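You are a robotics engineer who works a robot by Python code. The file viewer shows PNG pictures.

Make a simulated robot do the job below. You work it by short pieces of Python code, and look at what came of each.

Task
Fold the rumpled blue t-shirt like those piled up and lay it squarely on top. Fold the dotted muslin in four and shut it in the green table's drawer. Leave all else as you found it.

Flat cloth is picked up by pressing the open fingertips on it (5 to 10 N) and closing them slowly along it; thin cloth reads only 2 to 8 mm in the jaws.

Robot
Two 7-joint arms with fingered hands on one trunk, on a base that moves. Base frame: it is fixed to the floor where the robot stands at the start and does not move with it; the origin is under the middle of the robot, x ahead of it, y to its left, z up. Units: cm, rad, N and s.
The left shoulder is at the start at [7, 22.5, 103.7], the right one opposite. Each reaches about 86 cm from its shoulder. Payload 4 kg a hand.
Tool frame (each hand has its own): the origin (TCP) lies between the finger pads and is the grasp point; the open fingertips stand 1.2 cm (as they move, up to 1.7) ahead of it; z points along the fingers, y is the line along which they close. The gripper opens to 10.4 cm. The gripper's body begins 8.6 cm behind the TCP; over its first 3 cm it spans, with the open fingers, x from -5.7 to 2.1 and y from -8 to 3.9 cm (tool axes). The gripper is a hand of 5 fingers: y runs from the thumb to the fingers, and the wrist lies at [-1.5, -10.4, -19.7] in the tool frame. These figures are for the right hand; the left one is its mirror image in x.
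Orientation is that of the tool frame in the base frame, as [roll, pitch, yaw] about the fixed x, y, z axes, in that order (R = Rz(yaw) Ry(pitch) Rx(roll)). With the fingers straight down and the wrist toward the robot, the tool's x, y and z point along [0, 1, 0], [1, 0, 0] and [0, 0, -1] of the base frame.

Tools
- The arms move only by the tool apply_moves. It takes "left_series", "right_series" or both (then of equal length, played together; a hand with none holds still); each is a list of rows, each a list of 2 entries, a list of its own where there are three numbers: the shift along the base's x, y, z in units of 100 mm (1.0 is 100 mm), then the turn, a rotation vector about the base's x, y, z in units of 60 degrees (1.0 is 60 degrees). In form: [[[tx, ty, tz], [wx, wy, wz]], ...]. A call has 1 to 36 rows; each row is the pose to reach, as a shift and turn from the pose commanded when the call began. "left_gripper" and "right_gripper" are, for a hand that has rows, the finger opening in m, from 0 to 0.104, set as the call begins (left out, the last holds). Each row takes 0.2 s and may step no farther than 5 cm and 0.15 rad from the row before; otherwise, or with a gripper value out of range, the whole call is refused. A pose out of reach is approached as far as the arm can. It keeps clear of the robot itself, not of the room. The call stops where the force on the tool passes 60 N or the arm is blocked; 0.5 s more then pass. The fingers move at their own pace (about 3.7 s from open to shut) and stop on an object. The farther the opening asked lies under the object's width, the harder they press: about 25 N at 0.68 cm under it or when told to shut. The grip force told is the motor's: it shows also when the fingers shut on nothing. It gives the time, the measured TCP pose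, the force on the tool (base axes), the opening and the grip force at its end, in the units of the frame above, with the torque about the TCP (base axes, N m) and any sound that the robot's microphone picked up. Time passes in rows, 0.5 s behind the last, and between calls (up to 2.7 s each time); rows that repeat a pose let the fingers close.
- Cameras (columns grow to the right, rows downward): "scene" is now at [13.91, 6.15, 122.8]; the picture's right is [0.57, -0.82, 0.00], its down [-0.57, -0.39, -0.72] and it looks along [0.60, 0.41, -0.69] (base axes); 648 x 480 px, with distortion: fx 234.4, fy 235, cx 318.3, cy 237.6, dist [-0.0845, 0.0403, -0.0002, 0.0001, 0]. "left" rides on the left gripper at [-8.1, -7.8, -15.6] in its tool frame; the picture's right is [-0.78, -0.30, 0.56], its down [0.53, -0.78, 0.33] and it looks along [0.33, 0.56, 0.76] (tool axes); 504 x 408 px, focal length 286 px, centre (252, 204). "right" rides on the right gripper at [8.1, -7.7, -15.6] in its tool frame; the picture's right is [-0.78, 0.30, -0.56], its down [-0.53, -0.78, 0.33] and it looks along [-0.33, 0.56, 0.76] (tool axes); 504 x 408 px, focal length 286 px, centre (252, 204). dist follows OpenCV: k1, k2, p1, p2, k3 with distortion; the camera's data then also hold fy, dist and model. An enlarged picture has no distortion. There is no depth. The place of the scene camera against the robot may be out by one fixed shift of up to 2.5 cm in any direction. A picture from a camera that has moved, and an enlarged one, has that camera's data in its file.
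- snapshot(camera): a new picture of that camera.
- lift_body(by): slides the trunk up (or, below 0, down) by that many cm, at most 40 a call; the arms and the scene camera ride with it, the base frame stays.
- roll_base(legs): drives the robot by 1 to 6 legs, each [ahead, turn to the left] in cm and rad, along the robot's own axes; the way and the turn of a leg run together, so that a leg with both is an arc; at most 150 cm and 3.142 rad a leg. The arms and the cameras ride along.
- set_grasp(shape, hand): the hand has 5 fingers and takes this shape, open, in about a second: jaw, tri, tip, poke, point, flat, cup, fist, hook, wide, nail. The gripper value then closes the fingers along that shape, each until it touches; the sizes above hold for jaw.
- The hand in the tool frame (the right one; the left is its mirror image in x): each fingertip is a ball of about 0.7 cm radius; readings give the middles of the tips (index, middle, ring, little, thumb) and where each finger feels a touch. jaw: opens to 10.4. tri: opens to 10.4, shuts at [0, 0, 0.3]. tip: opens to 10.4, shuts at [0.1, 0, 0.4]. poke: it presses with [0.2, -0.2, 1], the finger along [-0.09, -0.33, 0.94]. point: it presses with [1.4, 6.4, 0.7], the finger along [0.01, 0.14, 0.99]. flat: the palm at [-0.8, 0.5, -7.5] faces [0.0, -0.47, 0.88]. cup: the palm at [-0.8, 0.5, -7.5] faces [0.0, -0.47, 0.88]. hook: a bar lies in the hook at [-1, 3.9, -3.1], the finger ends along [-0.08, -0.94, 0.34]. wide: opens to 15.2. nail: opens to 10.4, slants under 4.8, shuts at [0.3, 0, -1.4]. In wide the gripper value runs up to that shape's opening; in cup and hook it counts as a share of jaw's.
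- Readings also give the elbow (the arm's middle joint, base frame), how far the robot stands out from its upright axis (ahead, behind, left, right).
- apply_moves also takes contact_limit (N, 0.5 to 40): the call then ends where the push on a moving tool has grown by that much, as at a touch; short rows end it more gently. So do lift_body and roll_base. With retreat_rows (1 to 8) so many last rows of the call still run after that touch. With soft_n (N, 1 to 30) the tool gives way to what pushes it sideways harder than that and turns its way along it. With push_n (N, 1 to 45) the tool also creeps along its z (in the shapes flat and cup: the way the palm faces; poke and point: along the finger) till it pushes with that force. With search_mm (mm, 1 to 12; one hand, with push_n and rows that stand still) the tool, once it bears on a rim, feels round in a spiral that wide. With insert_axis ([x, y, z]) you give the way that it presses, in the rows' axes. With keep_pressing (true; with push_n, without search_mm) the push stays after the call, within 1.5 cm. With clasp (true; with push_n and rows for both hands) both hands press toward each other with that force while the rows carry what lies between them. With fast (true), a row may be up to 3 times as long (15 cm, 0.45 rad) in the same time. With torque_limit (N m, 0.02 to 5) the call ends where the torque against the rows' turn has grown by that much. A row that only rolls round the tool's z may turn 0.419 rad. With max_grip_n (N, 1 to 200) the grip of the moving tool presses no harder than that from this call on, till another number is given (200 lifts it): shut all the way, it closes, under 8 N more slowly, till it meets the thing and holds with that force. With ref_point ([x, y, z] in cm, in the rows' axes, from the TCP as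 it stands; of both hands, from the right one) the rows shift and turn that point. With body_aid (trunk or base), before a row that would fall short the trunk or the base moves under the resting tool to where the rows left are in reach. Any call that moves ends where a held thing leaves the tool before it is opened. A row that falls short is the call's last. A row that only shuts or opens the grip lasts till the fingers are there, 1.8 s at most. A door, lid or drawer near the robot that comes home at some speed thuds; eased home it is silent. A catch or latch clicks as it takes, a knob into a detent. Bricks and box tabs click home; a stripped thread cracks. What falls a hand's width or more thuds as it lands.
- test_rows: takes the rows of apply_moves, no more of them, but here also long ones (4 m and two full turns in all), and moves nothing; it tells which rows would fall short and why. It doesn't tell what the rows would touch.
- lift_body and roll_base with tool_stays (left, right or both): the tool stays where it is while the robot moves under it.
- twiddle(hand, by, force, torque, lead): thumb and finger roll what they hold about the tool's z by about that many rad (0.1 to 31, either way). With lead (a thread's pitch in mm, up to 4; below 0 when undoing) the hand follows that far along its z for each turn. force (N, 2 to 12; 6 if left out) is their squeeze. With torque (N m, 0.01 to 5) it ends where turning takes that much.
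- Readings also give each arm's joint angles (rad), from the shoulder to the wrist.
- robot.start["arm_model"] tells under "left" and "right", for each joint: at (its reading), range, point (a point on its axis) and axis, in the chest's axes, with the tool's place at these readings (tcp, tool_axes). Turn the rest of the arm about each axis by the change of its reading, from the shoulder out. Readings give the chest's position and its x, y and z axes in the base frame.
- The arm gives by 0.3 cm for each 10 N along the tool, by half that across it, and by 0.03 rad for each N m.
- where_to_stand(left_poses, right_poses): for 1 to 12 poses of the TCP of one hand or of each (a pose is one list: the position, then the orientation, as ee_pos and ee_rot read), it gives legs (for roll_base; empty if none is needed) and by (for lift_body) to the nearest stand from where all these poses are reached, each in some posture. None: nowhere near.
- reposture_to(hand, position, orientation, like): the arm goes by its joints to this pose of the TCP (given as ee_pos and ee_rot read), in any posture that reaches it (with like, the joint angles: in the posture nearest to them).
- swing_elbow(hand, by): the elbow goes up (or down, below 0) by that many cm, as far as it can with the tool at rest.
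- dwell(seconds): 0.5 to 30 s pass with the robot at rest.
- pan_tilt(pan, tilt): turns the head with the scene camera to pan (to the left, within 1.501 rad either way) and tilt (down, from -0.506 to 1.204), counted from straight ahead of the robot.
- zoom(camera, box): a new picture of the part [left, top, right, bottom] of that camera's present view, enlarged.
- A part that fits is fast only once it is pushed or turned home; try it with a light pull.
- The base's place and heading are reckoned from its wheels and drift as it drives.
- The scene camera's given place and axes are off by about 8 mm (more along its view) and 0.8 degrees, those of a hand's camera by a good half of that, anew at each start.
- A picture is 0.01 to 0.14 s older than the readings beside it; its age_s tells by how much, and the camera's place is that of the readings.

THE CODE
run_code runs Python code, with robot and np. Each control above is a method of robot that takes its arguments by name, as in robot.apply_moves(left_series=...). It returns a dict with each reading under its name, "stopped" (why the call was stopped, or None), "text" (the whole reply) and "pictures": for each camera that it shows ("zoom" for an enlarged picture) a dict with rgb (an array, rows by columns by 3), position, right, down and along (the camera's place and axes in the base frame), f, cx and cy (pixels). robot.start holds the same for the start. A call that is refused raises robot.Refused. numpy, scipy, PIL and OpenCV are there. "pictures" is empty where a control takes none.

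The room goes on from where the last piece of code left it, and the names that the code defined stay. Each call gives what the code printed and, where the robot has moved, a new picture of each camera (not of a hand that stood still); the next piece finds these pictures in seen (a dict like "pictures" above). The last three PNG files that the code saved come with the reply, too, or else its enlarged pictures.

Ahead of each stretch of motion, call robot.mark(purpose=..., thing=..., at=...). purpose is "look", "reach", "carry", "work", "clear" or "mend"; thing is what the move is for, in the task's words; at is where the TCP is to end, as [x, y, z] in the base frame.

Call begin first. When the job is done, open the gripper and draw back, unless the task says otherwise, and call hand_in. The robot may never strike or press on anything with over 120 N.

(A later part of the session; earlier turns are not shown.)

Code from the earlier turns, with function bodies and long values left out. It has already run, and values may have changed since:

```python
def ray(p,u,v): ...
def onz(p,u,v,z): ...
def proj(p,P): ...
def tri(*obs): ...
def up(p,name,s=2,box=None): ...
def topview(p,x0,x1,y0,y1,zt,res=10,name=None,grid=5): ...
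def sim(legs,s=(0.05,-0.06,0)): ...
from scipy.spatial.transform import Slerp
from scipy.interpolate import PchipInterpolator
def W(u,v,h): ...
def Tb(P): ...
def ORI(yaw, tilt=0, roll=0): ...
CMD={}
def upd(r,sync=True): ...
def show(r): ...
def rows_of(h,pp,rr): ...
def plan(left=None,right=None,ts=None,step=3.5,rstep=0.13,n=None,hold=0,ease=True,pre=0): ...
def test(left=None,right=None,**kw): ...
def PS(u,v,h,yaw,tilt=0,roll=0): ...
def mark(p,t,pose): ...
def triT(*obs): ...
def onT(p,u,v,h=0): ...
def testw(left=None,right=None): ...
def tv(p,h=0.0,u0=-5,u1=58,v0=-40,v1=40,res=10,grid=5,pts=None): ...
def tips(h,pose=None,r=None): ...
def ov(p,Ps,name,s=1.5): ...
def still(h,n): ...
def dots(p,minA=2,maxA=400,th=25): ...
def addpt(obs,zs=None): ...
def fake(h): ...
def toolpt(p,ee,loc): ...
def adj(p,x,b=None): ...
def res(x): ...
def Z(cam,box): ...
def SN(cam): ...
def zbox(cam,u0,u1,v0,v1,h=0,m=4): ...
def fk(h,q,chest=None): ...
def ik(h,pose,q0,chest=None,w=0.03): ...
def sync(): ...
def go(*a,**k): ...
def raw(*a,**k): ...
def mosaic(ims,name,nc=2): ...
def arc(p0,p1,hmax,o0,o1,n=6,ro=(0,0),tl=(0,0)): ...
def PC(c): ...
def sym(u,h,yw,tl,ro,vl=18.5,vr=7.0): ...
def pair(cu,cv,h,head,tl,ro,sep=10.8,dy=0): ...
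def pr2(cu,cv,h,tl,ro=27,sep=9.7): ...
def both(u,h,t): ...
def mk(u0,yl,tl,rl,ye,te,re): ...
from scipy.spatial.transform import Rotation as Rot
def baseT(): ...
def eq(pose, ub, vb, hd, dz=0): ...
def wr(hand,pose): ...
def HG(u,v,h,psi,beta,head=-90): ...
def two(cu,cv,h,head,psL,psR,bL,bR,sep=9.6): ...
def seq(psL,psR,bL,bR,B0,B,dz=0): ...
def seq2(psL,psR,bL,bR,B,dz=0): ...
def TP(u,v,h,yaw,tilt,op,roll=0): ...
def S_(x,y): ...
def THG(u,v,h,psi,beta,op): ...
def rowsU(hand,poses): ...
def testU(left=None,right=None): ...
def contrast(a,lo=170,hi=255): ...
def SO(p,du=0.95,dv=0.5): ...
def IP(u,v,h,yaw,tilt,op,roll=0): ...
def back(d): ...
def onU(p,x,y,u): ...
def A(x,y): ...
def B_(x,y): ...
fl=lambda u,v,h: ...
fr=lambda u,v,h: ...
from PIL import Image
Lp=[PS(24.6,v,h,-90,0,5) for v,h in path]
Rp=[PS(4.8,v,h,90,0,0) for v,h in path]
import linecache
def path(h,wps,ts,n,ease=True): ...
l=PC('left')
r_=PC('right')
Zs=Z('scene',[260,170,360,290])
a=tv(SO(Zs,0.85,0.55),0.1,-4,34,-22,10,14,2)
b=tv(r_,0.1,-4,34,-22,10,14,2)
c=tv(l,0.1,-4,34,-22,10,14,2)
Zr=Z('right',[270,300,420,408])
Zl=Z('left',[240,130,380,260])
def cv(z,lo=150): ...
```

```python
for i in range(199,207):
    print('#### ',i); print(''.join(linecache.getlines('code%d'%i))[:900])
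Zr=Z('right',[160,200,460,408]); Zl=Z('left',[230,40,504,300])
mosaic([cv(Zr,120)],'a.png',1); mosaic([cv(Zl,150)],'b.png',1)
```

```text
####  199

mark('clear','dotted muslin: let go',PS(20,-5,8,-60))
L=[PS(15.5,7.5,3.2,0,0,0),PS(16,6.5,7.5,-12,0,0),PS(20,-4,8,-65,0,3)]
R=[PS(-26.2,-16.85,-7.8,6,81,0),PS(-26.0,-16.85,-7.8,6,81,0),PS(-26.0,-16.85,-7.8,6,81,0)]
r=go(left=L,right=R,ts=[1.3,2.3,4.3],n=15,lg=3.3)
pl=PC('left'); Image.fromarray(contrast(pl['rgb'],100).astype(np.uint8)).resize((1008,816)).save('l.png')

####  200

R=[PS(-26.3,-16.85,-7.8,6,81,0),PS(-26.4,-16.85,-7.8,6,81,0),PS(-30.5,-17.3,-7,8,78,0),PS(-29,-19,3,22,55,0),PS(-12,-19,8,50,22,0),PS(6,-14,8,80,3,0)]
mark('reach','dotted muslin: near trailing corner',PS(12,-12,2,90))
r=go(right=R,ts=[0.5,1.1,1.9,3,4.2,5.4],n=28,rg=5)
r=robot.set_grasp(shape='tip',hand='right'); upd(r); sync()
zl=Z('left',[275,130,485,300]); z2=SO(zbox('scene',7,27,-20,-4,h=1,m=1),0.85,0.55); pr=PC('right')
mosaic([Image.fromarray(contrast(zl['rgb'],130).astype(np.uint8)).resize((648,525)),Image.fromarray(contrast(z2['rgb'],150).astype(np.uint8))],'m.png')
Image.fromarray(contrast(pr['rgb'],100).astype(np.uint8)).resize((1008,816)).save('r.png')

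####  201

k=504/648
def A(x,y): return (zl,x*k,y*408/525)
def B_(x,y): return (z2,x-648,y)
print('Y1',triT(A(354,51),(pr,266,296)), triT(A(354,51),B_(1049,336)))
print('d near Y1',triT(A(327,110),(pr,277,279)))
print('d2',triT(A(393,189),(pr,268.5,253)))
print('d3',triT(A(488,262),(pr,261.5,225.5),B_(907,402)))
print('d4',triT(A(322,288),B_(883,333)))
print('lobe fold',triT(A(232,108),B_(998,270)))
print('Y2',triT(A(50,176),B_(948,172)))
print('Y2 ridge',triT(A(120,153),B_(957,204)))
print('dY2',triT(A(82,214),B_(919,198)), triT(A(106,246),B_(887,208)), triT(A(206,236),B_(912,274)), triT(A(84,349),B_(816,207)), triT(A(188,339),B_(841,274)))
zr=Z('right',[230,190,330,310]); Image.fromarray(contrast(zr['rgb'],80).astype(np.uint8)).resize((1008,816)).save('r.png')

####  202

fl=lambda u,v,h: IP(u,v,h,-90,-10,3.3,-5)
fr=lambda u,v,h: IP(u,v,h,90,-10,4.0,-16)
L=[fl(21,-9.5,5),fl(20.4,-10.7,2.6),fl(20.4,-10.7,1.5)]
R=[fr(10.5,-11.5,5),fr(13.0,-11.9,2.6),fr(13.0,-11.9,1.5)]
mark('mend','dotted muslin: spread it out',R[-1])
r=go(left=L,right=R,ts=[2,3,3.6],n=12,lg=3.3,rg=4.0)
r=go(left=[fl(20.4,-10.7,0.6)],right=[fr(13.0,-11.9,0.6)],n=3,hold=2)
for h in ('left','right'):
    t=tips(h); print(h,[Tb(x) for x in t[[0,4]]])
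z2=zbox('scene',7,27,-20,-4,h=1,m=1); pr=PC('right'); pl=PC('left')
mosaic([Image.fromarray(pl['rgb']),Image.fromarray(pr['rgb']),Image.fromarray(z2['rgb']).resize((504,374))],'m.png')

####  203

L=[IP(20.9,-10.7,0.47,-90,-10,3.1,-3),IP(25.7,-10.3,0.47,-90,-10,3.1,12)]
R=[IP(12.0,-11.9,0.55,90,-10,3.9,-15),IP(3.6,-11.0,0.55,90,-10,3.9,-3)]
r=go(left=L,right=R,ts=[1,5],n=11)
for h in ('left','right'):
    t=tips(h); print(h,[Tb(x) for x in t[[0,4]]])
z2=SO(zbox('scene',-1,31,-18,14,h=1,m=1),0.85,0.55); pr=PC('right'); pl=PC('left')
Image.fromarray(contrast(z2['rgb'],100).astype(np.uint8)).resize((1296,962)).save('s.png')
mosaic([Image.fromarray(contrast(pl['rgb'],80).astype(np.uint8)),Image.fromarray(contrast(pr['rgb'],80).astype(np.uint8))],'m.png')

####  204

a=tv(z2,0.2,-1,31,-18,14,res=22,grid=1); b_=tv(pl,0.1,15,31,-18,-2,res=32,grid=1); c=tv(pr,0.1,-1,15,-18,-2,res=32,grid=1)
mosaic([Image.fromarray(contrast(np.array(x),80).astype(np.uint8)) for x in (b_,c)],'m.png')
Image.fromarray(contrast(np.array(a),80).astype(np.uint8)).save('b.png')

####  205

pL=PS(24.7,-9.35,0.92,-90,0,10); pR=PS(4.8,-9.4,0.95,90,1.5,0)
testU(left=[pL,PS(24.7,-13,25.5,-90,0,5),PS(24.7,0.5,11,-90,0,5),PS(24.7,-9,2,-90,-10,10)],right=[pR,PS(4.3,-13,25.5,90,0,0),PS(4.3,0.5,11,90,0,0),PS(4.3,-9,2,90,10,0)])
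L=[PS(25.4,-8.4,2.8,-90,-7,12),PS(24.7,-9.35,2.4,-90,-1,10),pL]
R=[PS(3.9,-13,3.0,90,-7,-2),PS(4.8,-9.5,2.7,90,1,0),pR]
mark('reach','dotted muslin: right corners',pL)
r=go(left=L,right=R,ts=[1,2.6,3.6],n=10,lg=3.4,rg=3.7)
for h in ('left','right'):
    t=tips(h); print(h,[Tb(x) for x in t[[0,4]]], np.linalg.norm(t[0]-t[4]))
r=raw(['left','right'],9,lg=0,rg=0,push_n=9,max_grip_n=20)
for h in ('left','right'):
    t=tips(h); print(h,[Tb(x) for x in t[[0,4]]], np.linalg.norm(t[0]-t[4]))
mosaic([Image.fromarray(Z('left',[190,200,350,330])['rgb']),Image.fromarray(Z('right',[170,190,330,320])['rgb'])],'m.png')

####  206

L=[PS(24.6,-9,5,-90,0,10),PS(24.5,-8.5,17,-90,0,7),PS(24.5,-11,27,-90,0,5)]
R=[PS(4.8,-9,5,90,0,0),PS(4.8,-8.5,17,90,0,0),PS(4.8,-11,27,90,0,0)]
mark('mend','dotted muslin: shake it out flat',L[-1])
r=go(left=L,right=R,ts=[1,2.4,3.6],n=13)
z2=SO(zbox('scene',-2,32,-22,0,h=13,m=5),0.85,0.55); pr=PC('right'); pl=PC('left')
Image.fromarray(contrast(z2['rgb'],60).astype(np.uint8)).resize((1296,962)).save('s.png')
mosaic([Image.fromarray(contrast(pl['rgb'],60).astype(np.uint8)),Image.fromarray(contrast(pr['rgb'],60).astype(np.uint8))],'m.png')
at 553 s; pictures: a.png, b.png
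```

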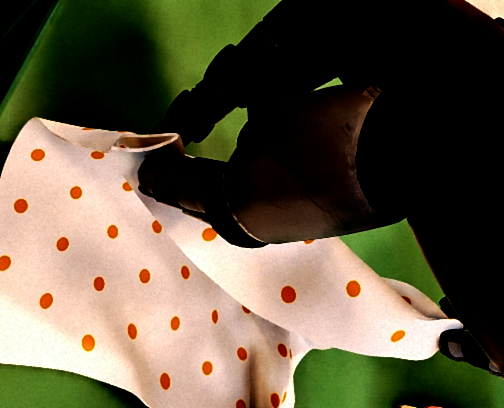

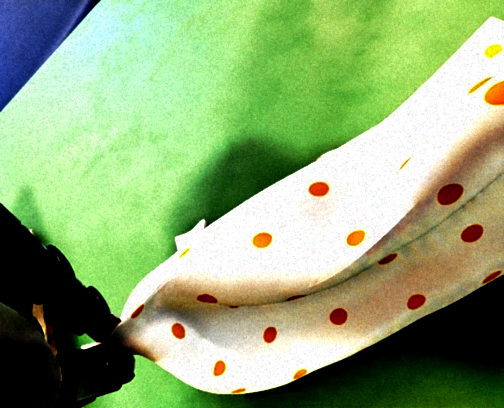

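```python
Rd=[(398,336),(353,289),(289,294),(310,240),(209,234),(406,299)]
Ld=[(137,312),(185,253),(262,240),(318,189),(356,238),(404,163),(480,85),(494,50),(497,93),(178,331),(207,299),(450,194),(270,335)]
for a in Rd:
    res=[]
    for b in Ld:
        X,e=triT((Zr,*a),(Zl,*b)); res.append((float(np.max(e)) if np.ndim(e) else float(e),b,np.round(X,1)))
    res.sort(key=lambda x:x[0]); print(a,[(round(e,2),b,X) for e,b,X in res[:3]])
# outline matching
Ro=np.array([(140,195),(170,232),(200,265),(230,292),(260,315),(290,335),(320,348),(350,352),(380,357),(410,359),(440,350)],float)
Lo=np.array([(120,320),(140,287),(170,262),(215,228),(260,197),(320,158),(380,120),(435,72),(490,18)],float)
tt=np.linspace(0,len(Lo)-1,200); Li=np.c_[np.interp(tt,range(len(Lo)),Lo[:,0]),np.interp(tt,range(len(Lo)),Lo[:,1])]
for a in Ro:
    res=[]
    for b in Li:
        X,e=triT((Zr,*a),(Zl,*b)); res.append((float(np.max(e)),b,X))
    e=np.array([x[0] for x in res]); idx=[i for i in range(1,199) if e[i]<e[i-1] and e[i]<e[i+1] and e[i]<0.2]
    print(a,[(np.round(res[i][2],1),round(e[i],2)) for i in idx], round(e.min(),2))
```

```text
(398, 336) [(0.11, (137, 312), array([23.9, -0.7,  8.9])), (0.4, (185, 253), array([20.3, -1.2, 10.7])), (0.91, (178, 331), array([23.4, -0.1,  8.3]))]
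(353, 289) [(0.26, (207, 299), array([20.7,  0.5,  8.3])), (0.35, (262, 240), array([17.6, -0. , 10.1])), (0.64, (178, 331), array([22.7,  0.8,  7.3]))]
(289, 294) [(0.31, (318, 189), array([15. , -1.3,  8.6])), (0.39, (262, 240), array([17.6, -1.1,  6.8])), (0.51, (270, 335), array([20.9,  0.8,  2.9]))]
(310, 240) [(0.38, (356, 238), array([15.1,  1.5,  9.3])), (0.44, (318, 189), array([14.6,  0.4, 10.5])), (0.47, (270, 335), array([19.4,  2.6,  6.2]))]
(209, 234) [(0.23, (480, 85), array([ 9.2, -0.8,  8.9])), (0.24, (494, 50), array([ 8.6, -1.1,  9.7])), (0.4, (450, 194), array([11.5,  0.5,  5.8]))]
(406, 299) [(0.04, (185, 253), array([19.6, -0.1, 11.9])), (0.37, (178, 331), array([22.3,  1.1,  9.9])), (0.54, (137, 312), array([22.7,  0.5, 10.5]))]
[140. 195.] [] 1.23
[170. 232.] [] 0.29
[200. 265.] [(array([ 9.6, -2.2,  8.5]), np.float64(0.0))] 0.0
[230. 292.] [(array([12.3, -2.5,  7.7]), np.float64(0.01))] 0.01
[260. 315.] [(array([14.6, -2.7,  7.6]), np.float64(0.01))] 0.01
[290. 335.] [(array([16.9, -2.9,  7.5]), np.float64(0.01))] 0.01
[320. 348.] [(array([19. , -2.9,  7.7]), np.float64(0.0))] 0.0
[350. 352.] [] 0.01
[380. 357.] [] 0.01
[410. 359.] [] 0.12
[440. 350.] [] 0.45
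at 553 s; pictures: none, as the robot has not moved
```

```python
pth=[(5,8.6),(10,5.6),(15,3.6)]
Lp=[PS(24.65,v,h,-90,0,5) for v,h in pth]
Rp=[PS(4.7,v,h,90,0,0) for v,h in pth]
mark('work','dotted muslin: lay it flat',Lp[-1])
r=go(left=Lp,right=Rp,ts=[1,2,3],n=11)
for hnd in ['left','right']:
    print(hnd,[np.round(Tb(p),1) for p in tips(hnd)[[0,4]]])
Za=SO(zbox('scene',-1,31,-12,20,h=1,m=1),0.85,0.55)
```

```text
t=555.4 stopped=None
 left: T[24.61 14.96  3.57] F[0.2, -0.5, 0.6] w=0.0 g=8.9 q=[ 1.25  0.84 -1.59  1.31  1.98 -0.82 -1.14] elb=[ 1.59 44.02 33.2 ]
 right: T[ 4.68 14.91  3.65] F[1.2, -0.6, 1.1] w=0.0 g=19.8 q=[ 0.84 -0.04 -1.19  1.4  -1.99  1.23  2.48] elb=[-12.93 -19.66  19.1 ]
  > left joints allow a turn about the tool's z of: [2.094, -0.349]
  > right joints allow a turn about the tool's z of: [0.524, -0.873]
left [array([24.4, 14.4,  3.1]), array([24.6, 15.9,  3.2])]
right [array([ 4.5, 15.3,  3.3]), array([ 4.7, 13.9,  3.2])]
at 555 s; pictures: scene, right, left, 892_zoom.png
```

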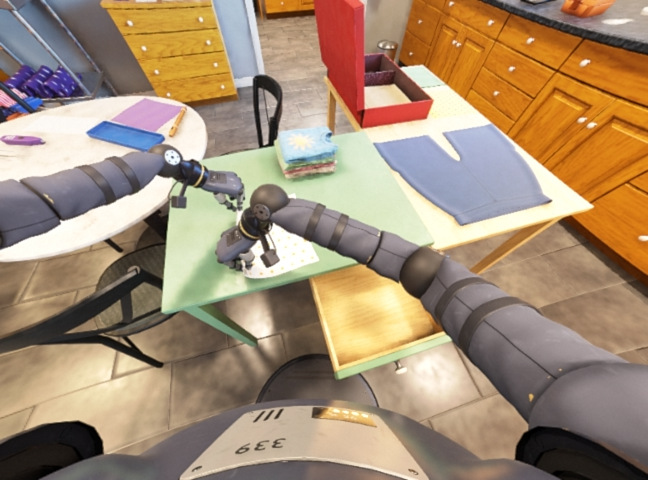

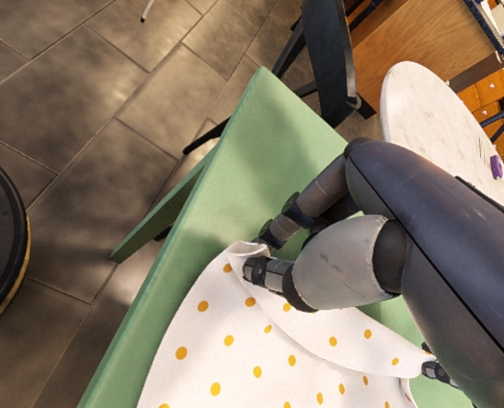

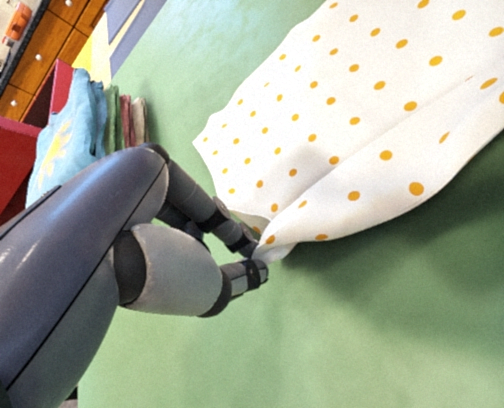

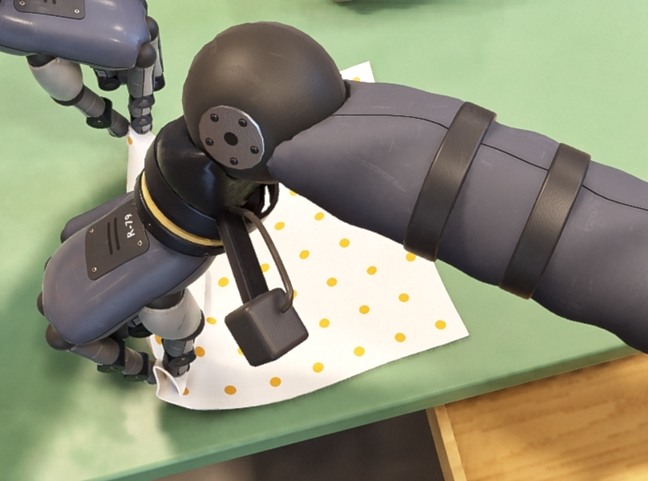

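```python
l=PC('left'); r_=PC('right')
a=tv(Za,0.1,-2,32,-10,20,14,2)
b=tv(r_,0.1,-2,32,-10,20,14,2)
c=tv(l,0.1,-2,32,-10,20,14,2)
mosaic([a,b,c],'m.png',3)
Zl=Z('left',[180,90,360,280]); Zr=Z('right',[330,300,460,408])
mosaic([cv(Zl,100),cv(Zr,100)],'a.png',2)
print(onT(Za,469,335,.1),onT(Za,370,61,.1),onT(l,192,143,.1))
```

```text
[ 3.56 -4.25  0.1 ] [29.16 -3.09  0.1 ] [29.34 -2.82  0.1 ]
at 555 s; pictures: m.png, a.png
```

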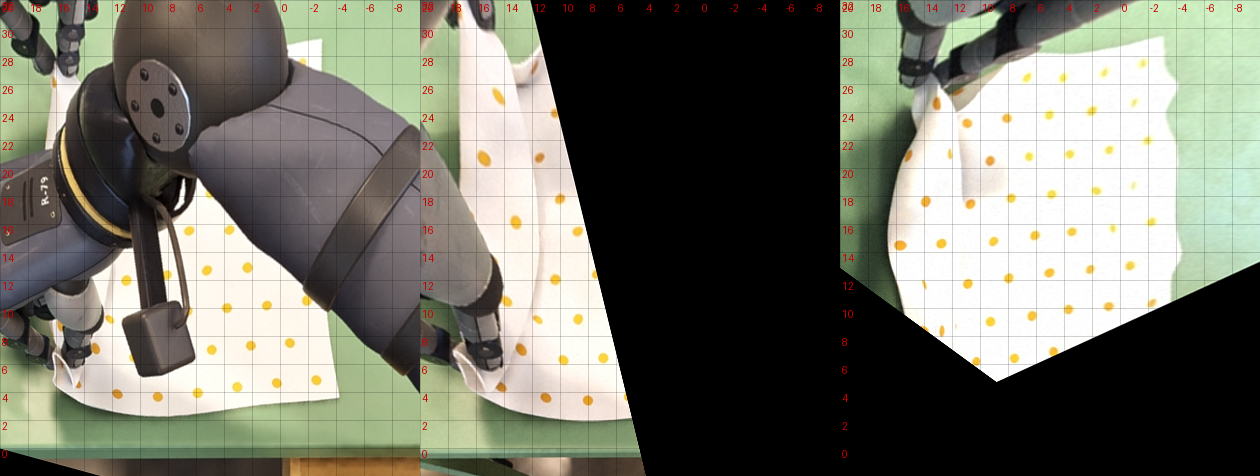

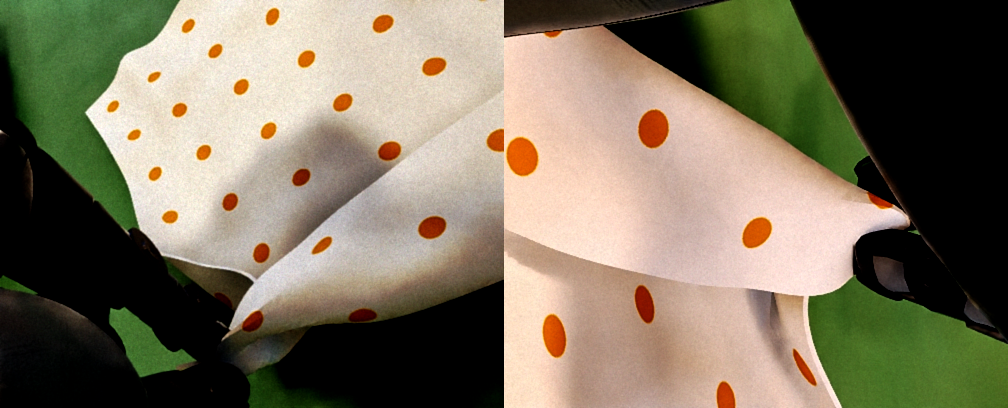

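```python
Lp=[PS(25.2,13.2,6.5,-90,-2,6),PS(26,9,8.4,-90,-5,8),PS(26.7,4.8,7.4,-90,-8,10),PS(26.9,2.3,5.2,-90,-10,11)]
Rp=[PS(5.25,13.0,6.5,90,2,0),PS(6.05,8.6,8.4,90,5,0),PS(6.75,4.4,7.4,90,8,0),PS(6.95,1.9,5.2,90,10,0)]
testU(left=Lp+[PS(25.7,0.1,2,-90,-10,10)],right=Rp+[PS(5.75,-0.3,2,90,10,0)])
mark('work','dotted muslin: first fold',Lp[-1])
r=go(left=Lp,right=Rp,ts=[1,2,3,4],n=13)
for hnd in ['left','right']:
    print(hnd,[np.round(Tb(p),1) for p in tips(hnd)[[0,4]]])
Za=SO(zbox('scene',-1,31,-8,14,h=1,m=1),0.85,0.55)
```

```text
every row is in reach
t=558.5 stopped=None
 left: T[26.92  2.28  5.15] F[0.7, -1.1, 0.2] w=0.0 g=8.7 q=[ 1.4   0.48 -1.75  1.17  1.71 -0.8  -0.77] elb=[ 6.22 32.65 35.3 ]
 right: T[6.97 1.9  5.16] F[1.5, -0.6, 0.2] w=0.0 g=19.3 q=[ 0.78  0.27 -0.98  1.49 -1.71  1.26  2.17] elb=[-17.02 -29.07  18.6 ]
  > left joints allow a turn about the tool's z of: [0.873, -0.349]
  > right joints allow a turn about the tool's z of: [1.047, -6.283]
left [array([26.8,  1.8,  4.6]), array([27. ,  3.3,  4.9])]
right [array([6.8, 2.4, 4.8]), array([7. , 1. , 4.6])]
at 559 s; pictures: scene, right, left, 902_zoom.png
```

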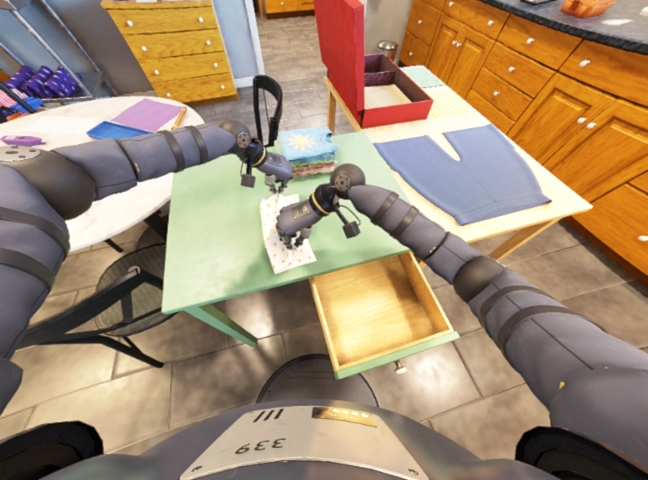

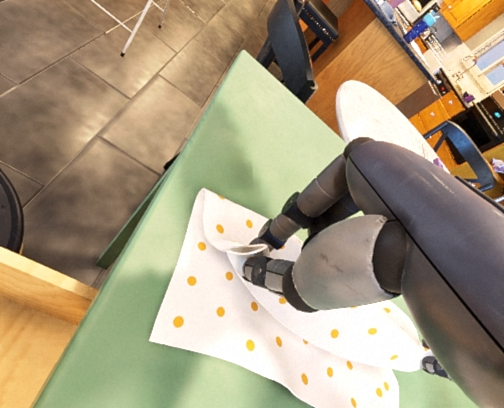

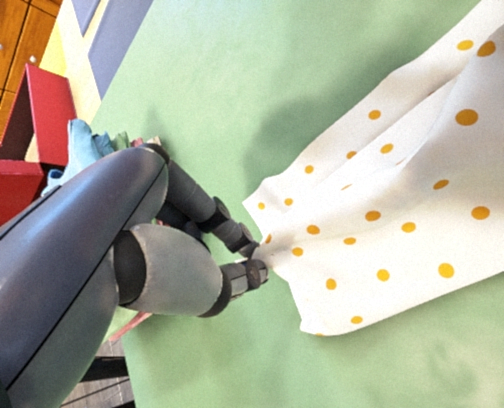

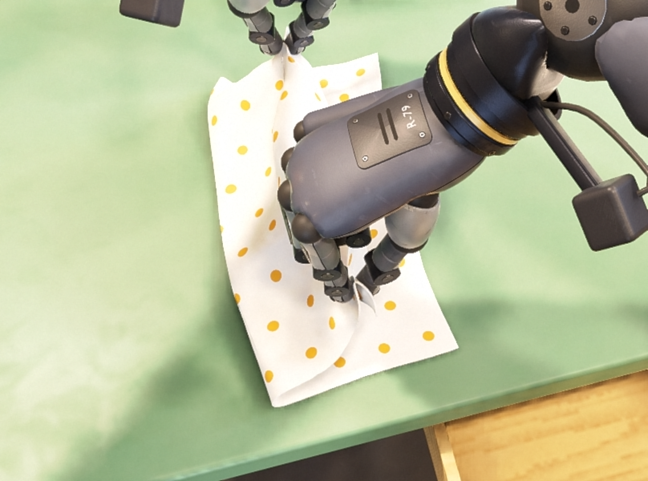

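```python
l=PC('left'); r_=PC('right')
a=tv(Za,0.1,-2,32,-10,14,18,2)
b=tv(r_,0.1,-2,32,-10,14,18,2)
c=tv(l,0.1,-2,32,-10,14,18,2)
mosaic([a,b,c],'m.png',3)
Zl=Z('left',[220,150,400,350]); Zr=Z('right',[330,290,460,408]); Zs=Z('scene',[255,180,305,215]); Zq=Z('right',[180,180,310,300])
mosaic([cv(Zl,100),cv(Zr,100),cv(Zs,100).resize((504,408)),cv(Zq,100)],'a.png',2)
print(onT(Za,459,349,.1),onT(Za,377,53,.1),onT(l,243,203,.1),onT(r_,149,340,.1))
```

```text
[ 3.68 -3.53  0.1 ] [28.82 -4.    0.1 ] [28.91 -3.87  0.1 ] [ 3.58 -4.22  0.1 ]
at 559 s; pictures: m.png, a.png
```

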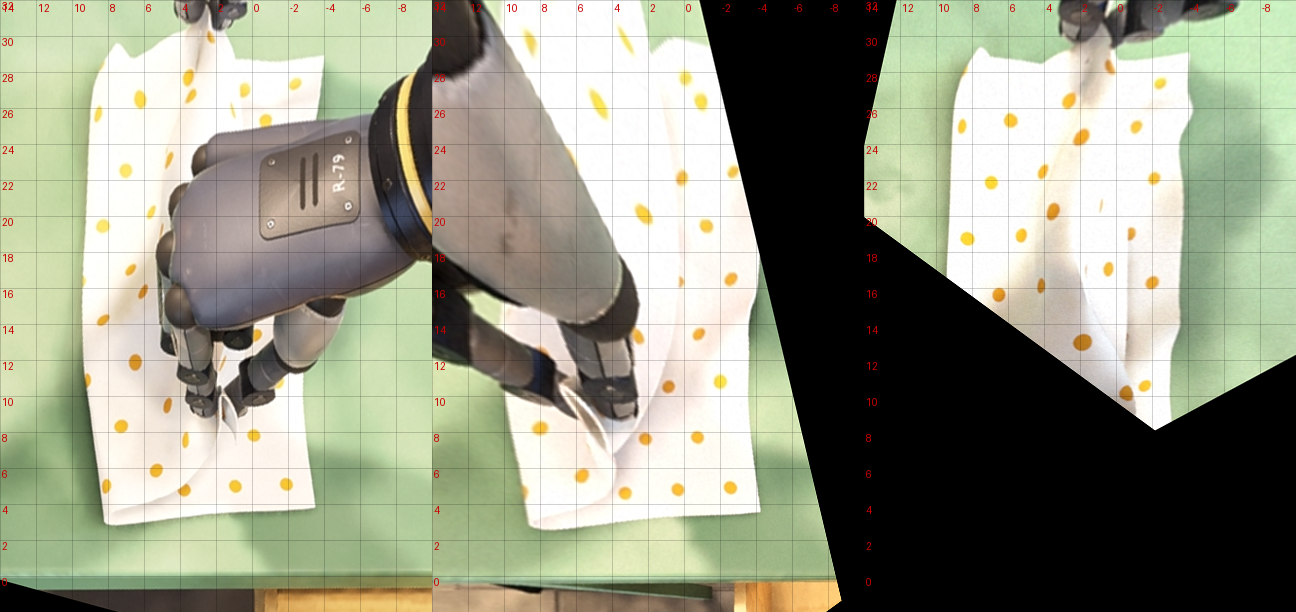

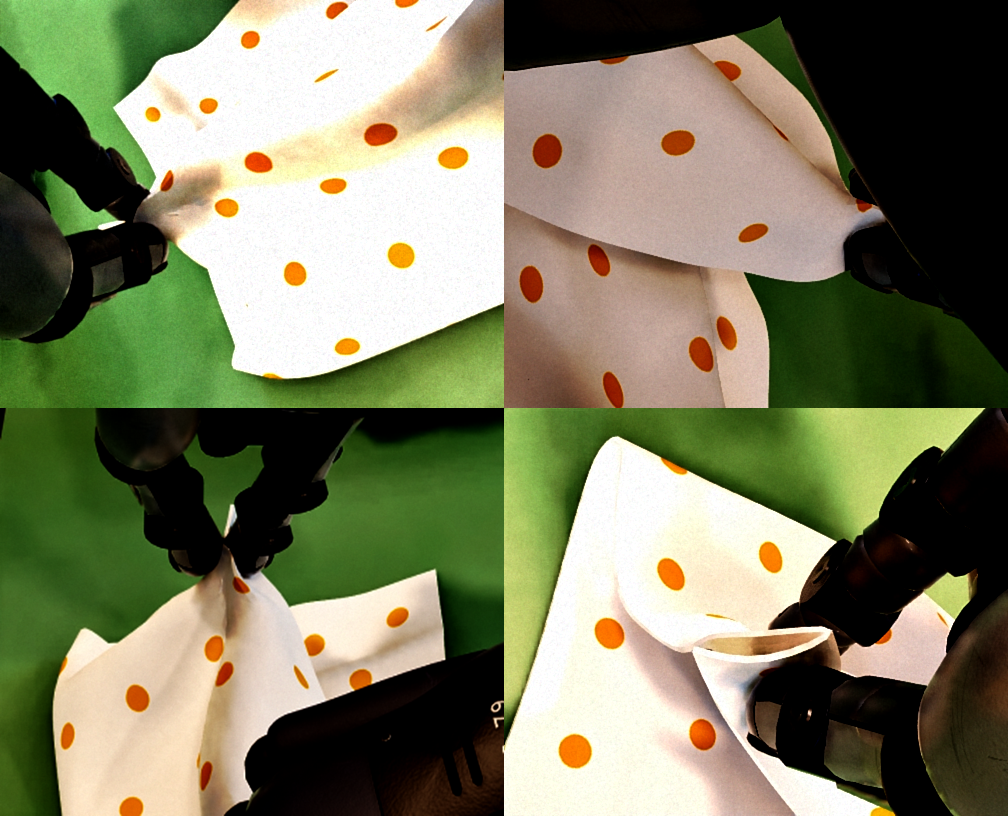

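```python
Lp=[PS(26.6,-0.4,5.2,-90,-10,12),PS(26.4,-1.4,4.5,-90,-10,12),PS(26.4,-1.1,3.2,-90,-10,12),PS(26.4,-0.4,1.9,-90,-10,12)]
Rp=[PS(6.3,-0.6,5.2,90,10,0),PS(5.9,-1.5,4.5,90,10,0),PS(5.85,-1.2,3.2,90,10,0),PS(5.85,-0.4,1.9,90,10,0)]
mark('work','dotted muslin: first fold',Lp[-1])
r=go(left=Lp,right=Rp,ts=[1.3,2.1,3,4],n=10)
for hnd in ['left','right']:
    print(hnd,[np.round(Tb(p),1) for p in tips(hnd)[[0,4]]])
Za=SO(zbox('scene',-1,31,-8,14,h=1,m=1),0.85,0.55)
l=PC('left'); r_=PC('right')
a=tv(Za,0.3,-2,32,-10,14,18,2)
b=tv(r_,0.3,-2,32,-10,14,18,2)
c=tv(l,0.3,-2,32,-10,14,18,2)
mosaic([Image.fromarray(contrast(np.array(x),100).astype('uint8')) for x in (a,b,c)],'m.png',3)
```

```text
t=560.9 stopped=None
 left: T[26.43 -0.37  1.94] F[2.5, -1.2, -0.1] w=0.0 g=9.1 q=[ 1.36  0.4  -1.78  1.11  1.68 -0.73 -0.74] elb=[ 6.34 30.   33.6 ]
 right: T[ 5.86 -0.38  1.94] F[0.0, -0.2, 0.9] w=0.0 g=20.1 q=[ 0.73  0.32 -0.98  1.49 -1.69  1.23  2.08] elb=[-19.03 -30.4   17.4 ]
  > left joints allow a turn about the tool's z of: [0.698, -0.175]
  > right joints allow a turn about the tool's z of: [1.047, -6.283]
left [array([26.3, -0.7,  1.4]), array([26.5,  0.6,  1.7])]
right [array([5.7, 0.1, 1.6]), array([ 5.9, -1.3,  1.4])]
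at 561 s; pictures: scene, right, left, m.png
```

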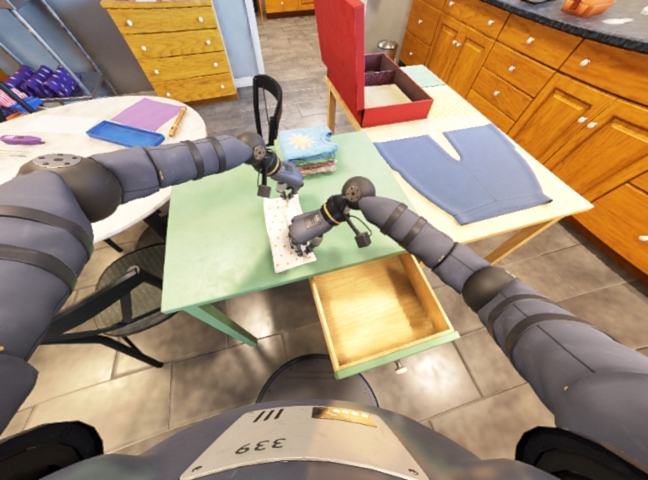

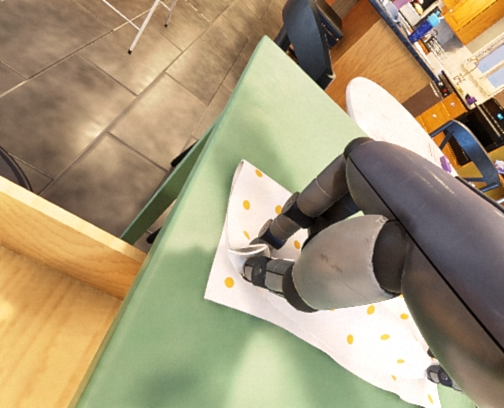

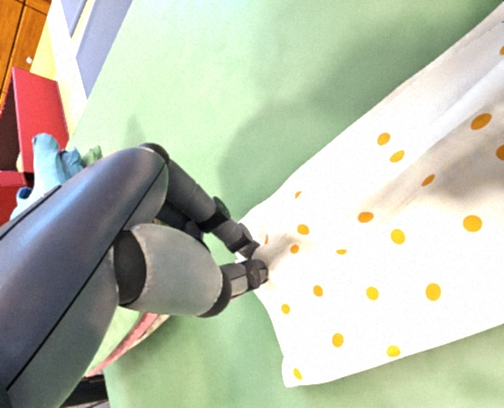

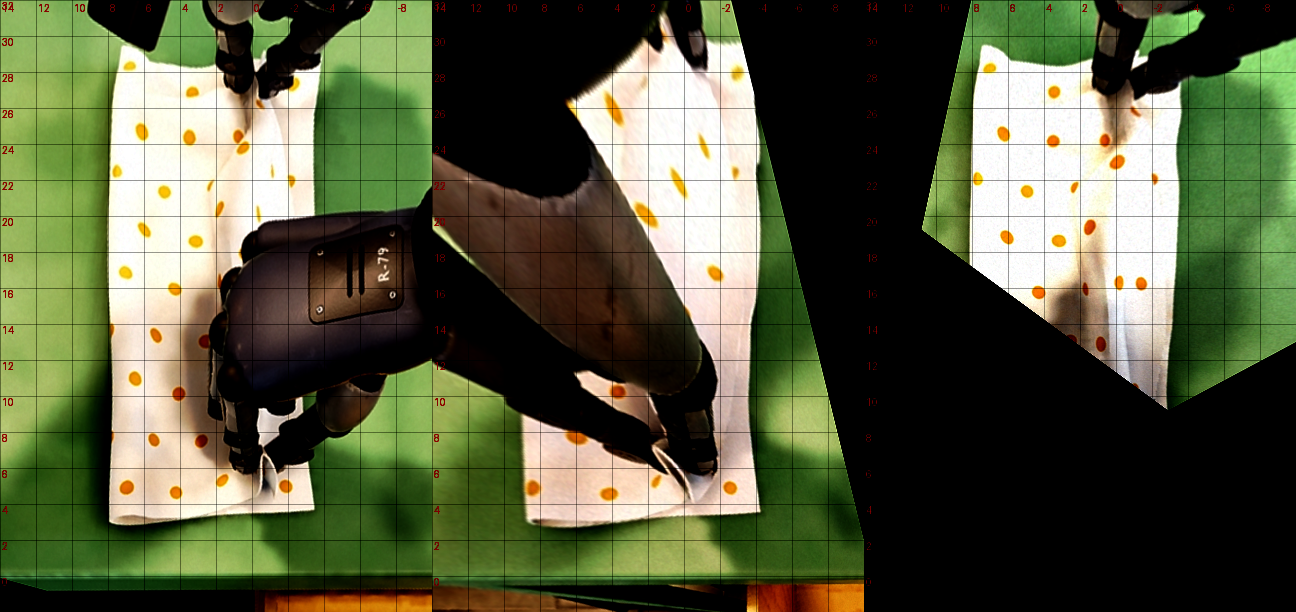

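```python
Lp=[PS(26.4,-0.9,1.9,-90,-10,12),PS(26.4,-1.5,2.2,-90,-10,12),PS(26.2,-1.5,4.0,-90,-8,12),PS(24.5,1.5,8,-75,-3,6)]
Rp=[PS(5.85,-0.9,1.9,90,10,0),PS(5.85,-1.5,2.2,90,10,0),PS(5.85,-1.5,4.0,90,8,0),PS(5.0,-3.5,8,75,3,4)]
mark('clear','dotted muslin: let go',Lp[-1])
r=go(left=Lp,right=Rp,ts=[1.2,2.4,3.3,4.8],n=14,lg=4.2,rg=4.2)
for hnd in ['left','right']:
    print(hnd,[np.round(Tb(p),1) for p in tips(hnd)[[0,4]]])
Za=SO(zbox('scene',-1,31,-8,14,h=1,m=1),0.85,0.55)
l=PC('left'); r_=PC('right')
a=tv(Za,0.3,-2,32,-10,14,18,2)
b=tv(r_,0.3,-2,32,-10,14,18,2)
c=tv(l,0.3,-2,32,-10,14,18,2)
mosaic([Image.fromarray(contrast(np.array(x),100).astype('uint8')) for x in (a,b,c)],'m.png',3)
print(r['text'][:1500])
```

```text
t=564.2 stopped=None
 left: T[24.47  1.46  8.02] F[1.5, -2.4, -1.3] w=4.27 g=0.1 q=[ 1.47  0.58 -1.79  1.38  1.61 -0.68 -0.31] elb=[ 5.85 35.73 37.2 ]
 right: T[ 4.95 -3.51  7.97] F[0.9, -0.7, 0.2] w=4.23 g=0.0 q=[ 0.79  0.43 -0.96  1.72 -1.81  1.29  2.56] elb=[-19.1  -33.72  19.9 ]
  > left joints allow a turn about the tool's z of: [1.222, -3.142]
  > right joints allow a turn about the tool's z of: [0.698, -5.934]
left [array([25.2, -1.2,  7.5]), array([23.7,  4.3,  7.8])]
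right [array([ 5.6, -0.8,  7.8]), array([ 4.2, -6.3,  7.6])]
time_s: 564.2
left_ee_pos: [79.91, 55.23, 92.22]
left_ee_rot: [-3.091, -0.103, 0.394]
left_ft_force: [1.5, -2.4, -1.3]
left_torque: [0.38, 0.23, 0.05]
left_width: 4.27
left_grasp_force: 0.1
left_shape: tip
left_fingertips: [[0.02, 2.81, 0.4], [0.86, -0.35, -4.64], [2.45, -0.71, -5.49], [3.57, -0.82, -6.18], [-0.03, -2.93, 0.33]]
left_joint angles: [1.466, 0.581, -1.789, 1.381, 1.611, -0.682, -0.312]
left_elbow: [56.6, 86.5, 121.4]
right_ee_pos: [61.3, 47.53, 92.17]
right_ee_rot: [3.089, -0.073, 3.027]
right_ft_force: [0.9, -0.7, 0.2]
right_torque: [0.02, 0.11, -0.01]
right_width: 4.23
right_grasp_force: 0.0
right_shape: tip
right_fingertips: [[0.0, 2.77, 0.36], [-0.96, -0.36, -4.68], [-2.45, -0.68, -5.54], [-3.57, -0.88, -6.14], [0.03, -2.89, 0.27]]
right_joint angles: [0.794, 0.426, -0.956, 1.719, -1.806, 1.293, 2.56]
right_elbow: [41.8, 14.2, 104.1]
left joints allow a turn about the tool's z of: [1.222, -3.142]
right joints allow a turn about the tool's z of: [0.698, -5.934]
trunk travel left (down, up): [-74.3, 19.7]
robot x, y, heading: [16.49, 51.98, -0.126]
stands out: [68.0, 27.0, 46.0, 42.0]
chest position: [16.57, 52.24, 124.81]
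chest axes: [[0.9923, -0.1242, 0.0], [0.1242, 0.9923, 0.0001], [0.0, -0.0001, 1.0]]
head pan, tilt: [0.0, 1.0]
at 564 s; pictures: scene, right, left, m.png
```

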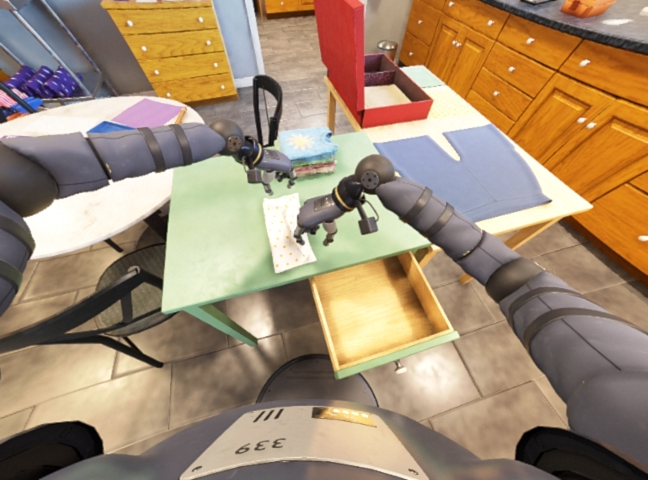

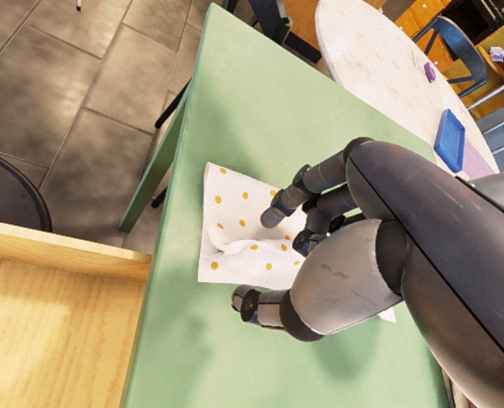

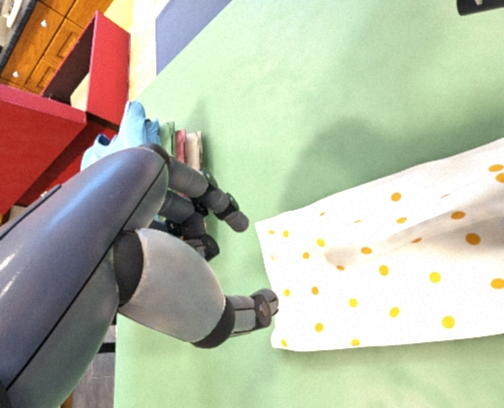

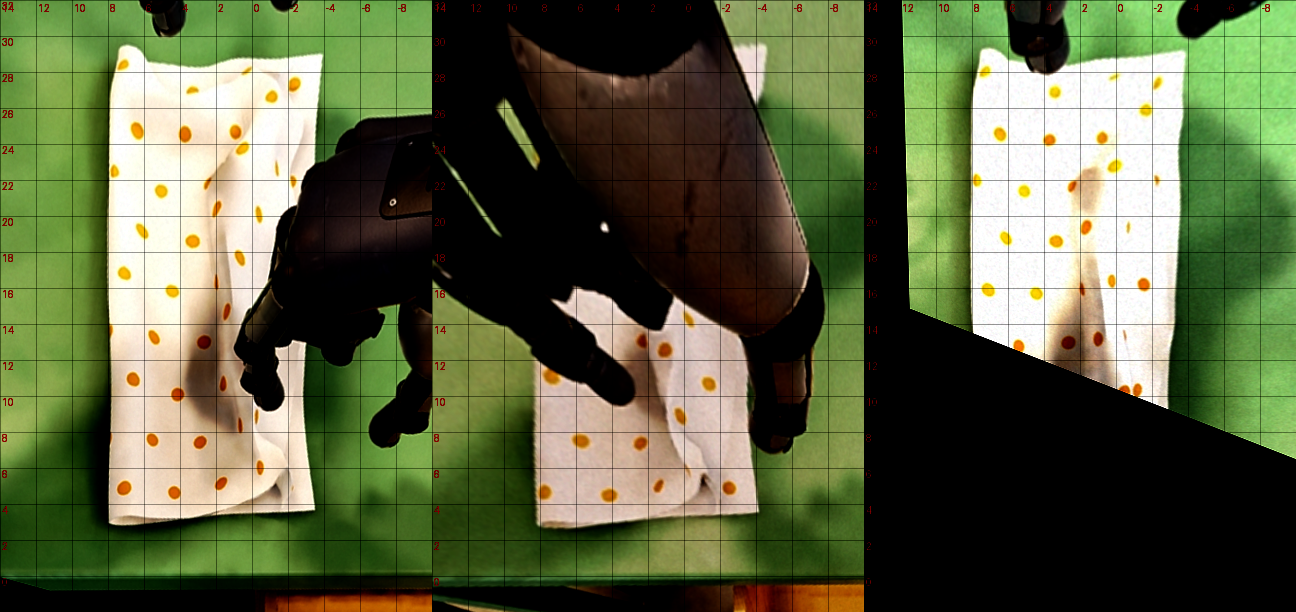

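```python
Zq=Z('right',[185,190,315,300]); Zl=Z('left',[240,160,504,360]); Zs=Z('scene',[255,190,325,280])
mosaic([cv(Zq,100).resize((756,612)),cv(Zl,150).resize((756,612))],'a.png',2)
cv(Zs,120).resize((1296,962)).save('s.png')
```

```text
at 564 s; pictures: a.png, s.png
```

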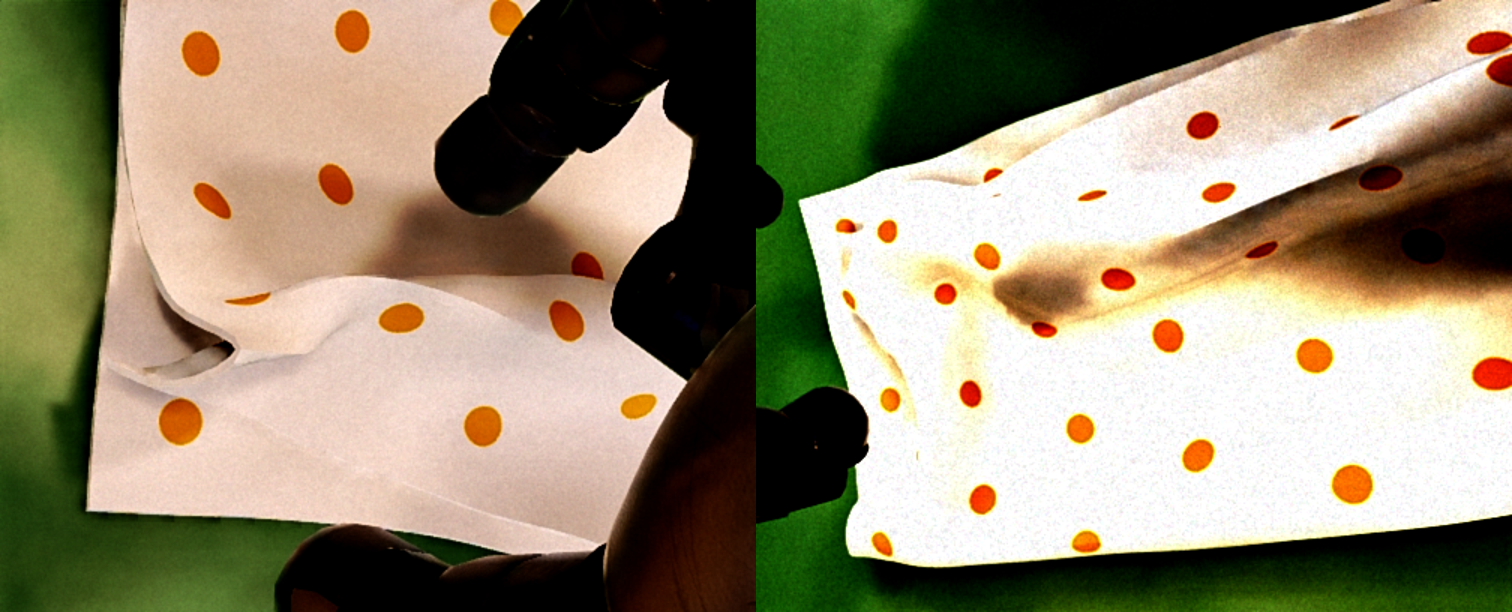

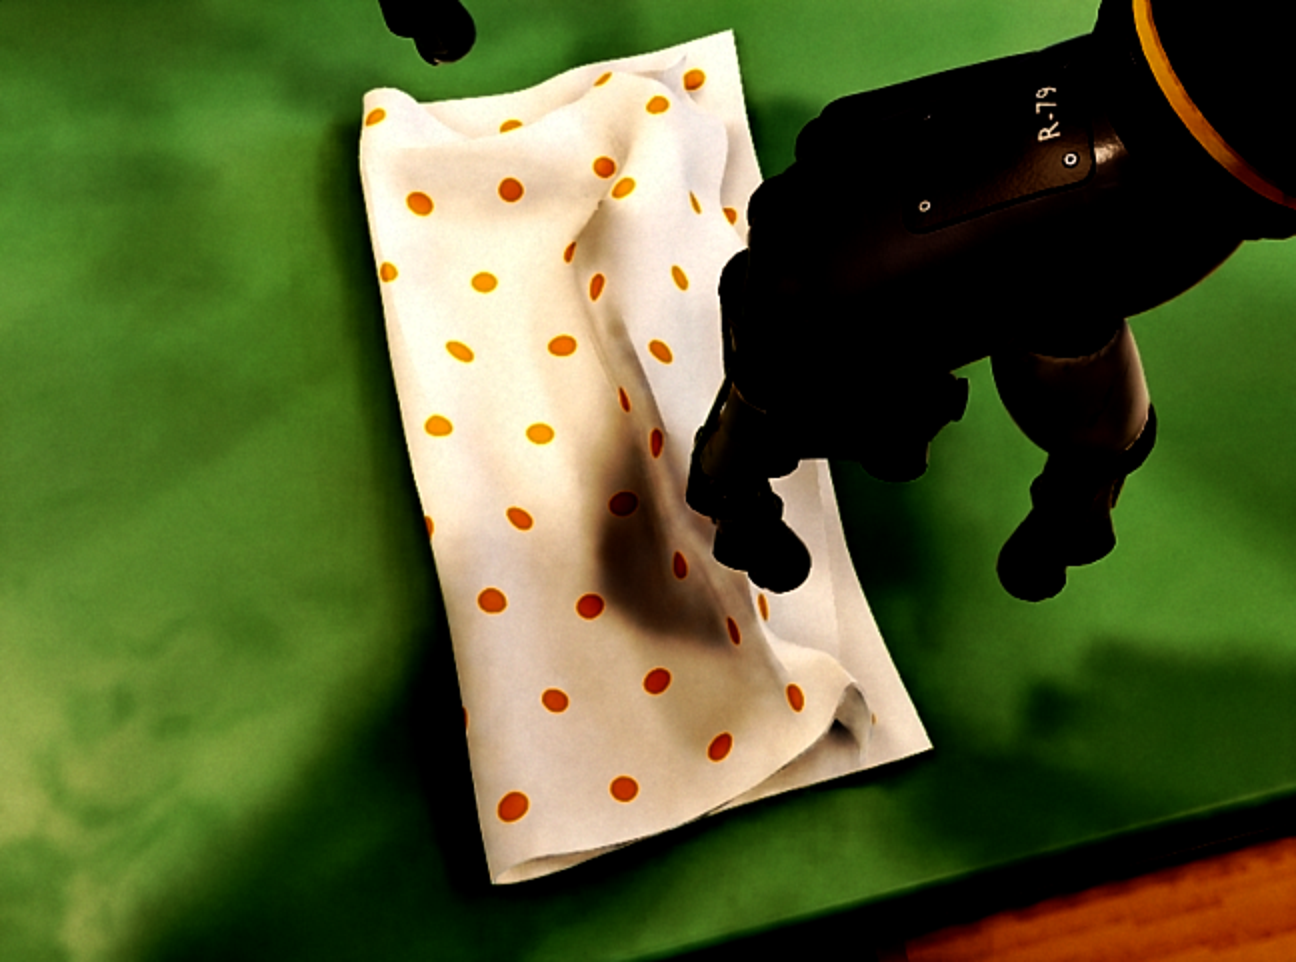

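```python
fl=lambda v,h,op=4.2: IP(20.5,v,h,-90,-0.3,op,4)
fr=lambda v,h,op=4.2: TP(7.0,v,h,90,1.8,op,0)
mark('work','dotted muslin: smooth the top layer',fl(-1.4,0.7))
r=go(left=[fl(-1.3,4.0),fl(-1.4,2.0),fl(-1.6,0.68)],right=[fr(-2.0,4.0),fr(-2.0,2.0),fr(-2.2,0.68)],ts=[2,2.9,4],n=11,hold=2)
for hnd in ['left','right']:
    print(hnd,[np.round(Tb(p),2) for p in tips(hnd)[[0,4]]])
Zq=Z('right',[160,170,360,330]); Zl=Z('left',[190,170,420,356])
mosaic([cv(Zq,100).resize((756,612)),cv(Zl,120).resize((756,612))],'a.png',2)
```

```text
t=566.8 stopped=None
 left: T[20.53  1.23  1.11] F[0.1, -1.2, 1.2] w=4.27 g=0.1 q=[ 1.27  0.58 -1.71  1.32  1.8  -0.65 -0.79] elb=[ 4.78 35.99 31.9 ]
 right: T[7.01 0.62 1.21] F[0.0, -0.5, 3.8] w=4.22 g=0.1 q=[ 0.8   0.26 -1.07  1.44 -1.81  1.25  2.2 ] elb=[-16.58 -28.83  18.8 ]
  > left joints allow a turn about the tool's z of: [1.396, -0.175]
  > right joints allow a turn about the tool's z of: [0.873, -1.745]
left [array([20.59, -1.58,  0.71]), array([20.52,  4.16,  0.78])]
right [array([7.03, 3.4 , 0.94]), array([ 6.96, -2.26,  0.85])]
at 567 s; pictures: scene, right, left, a.png
```

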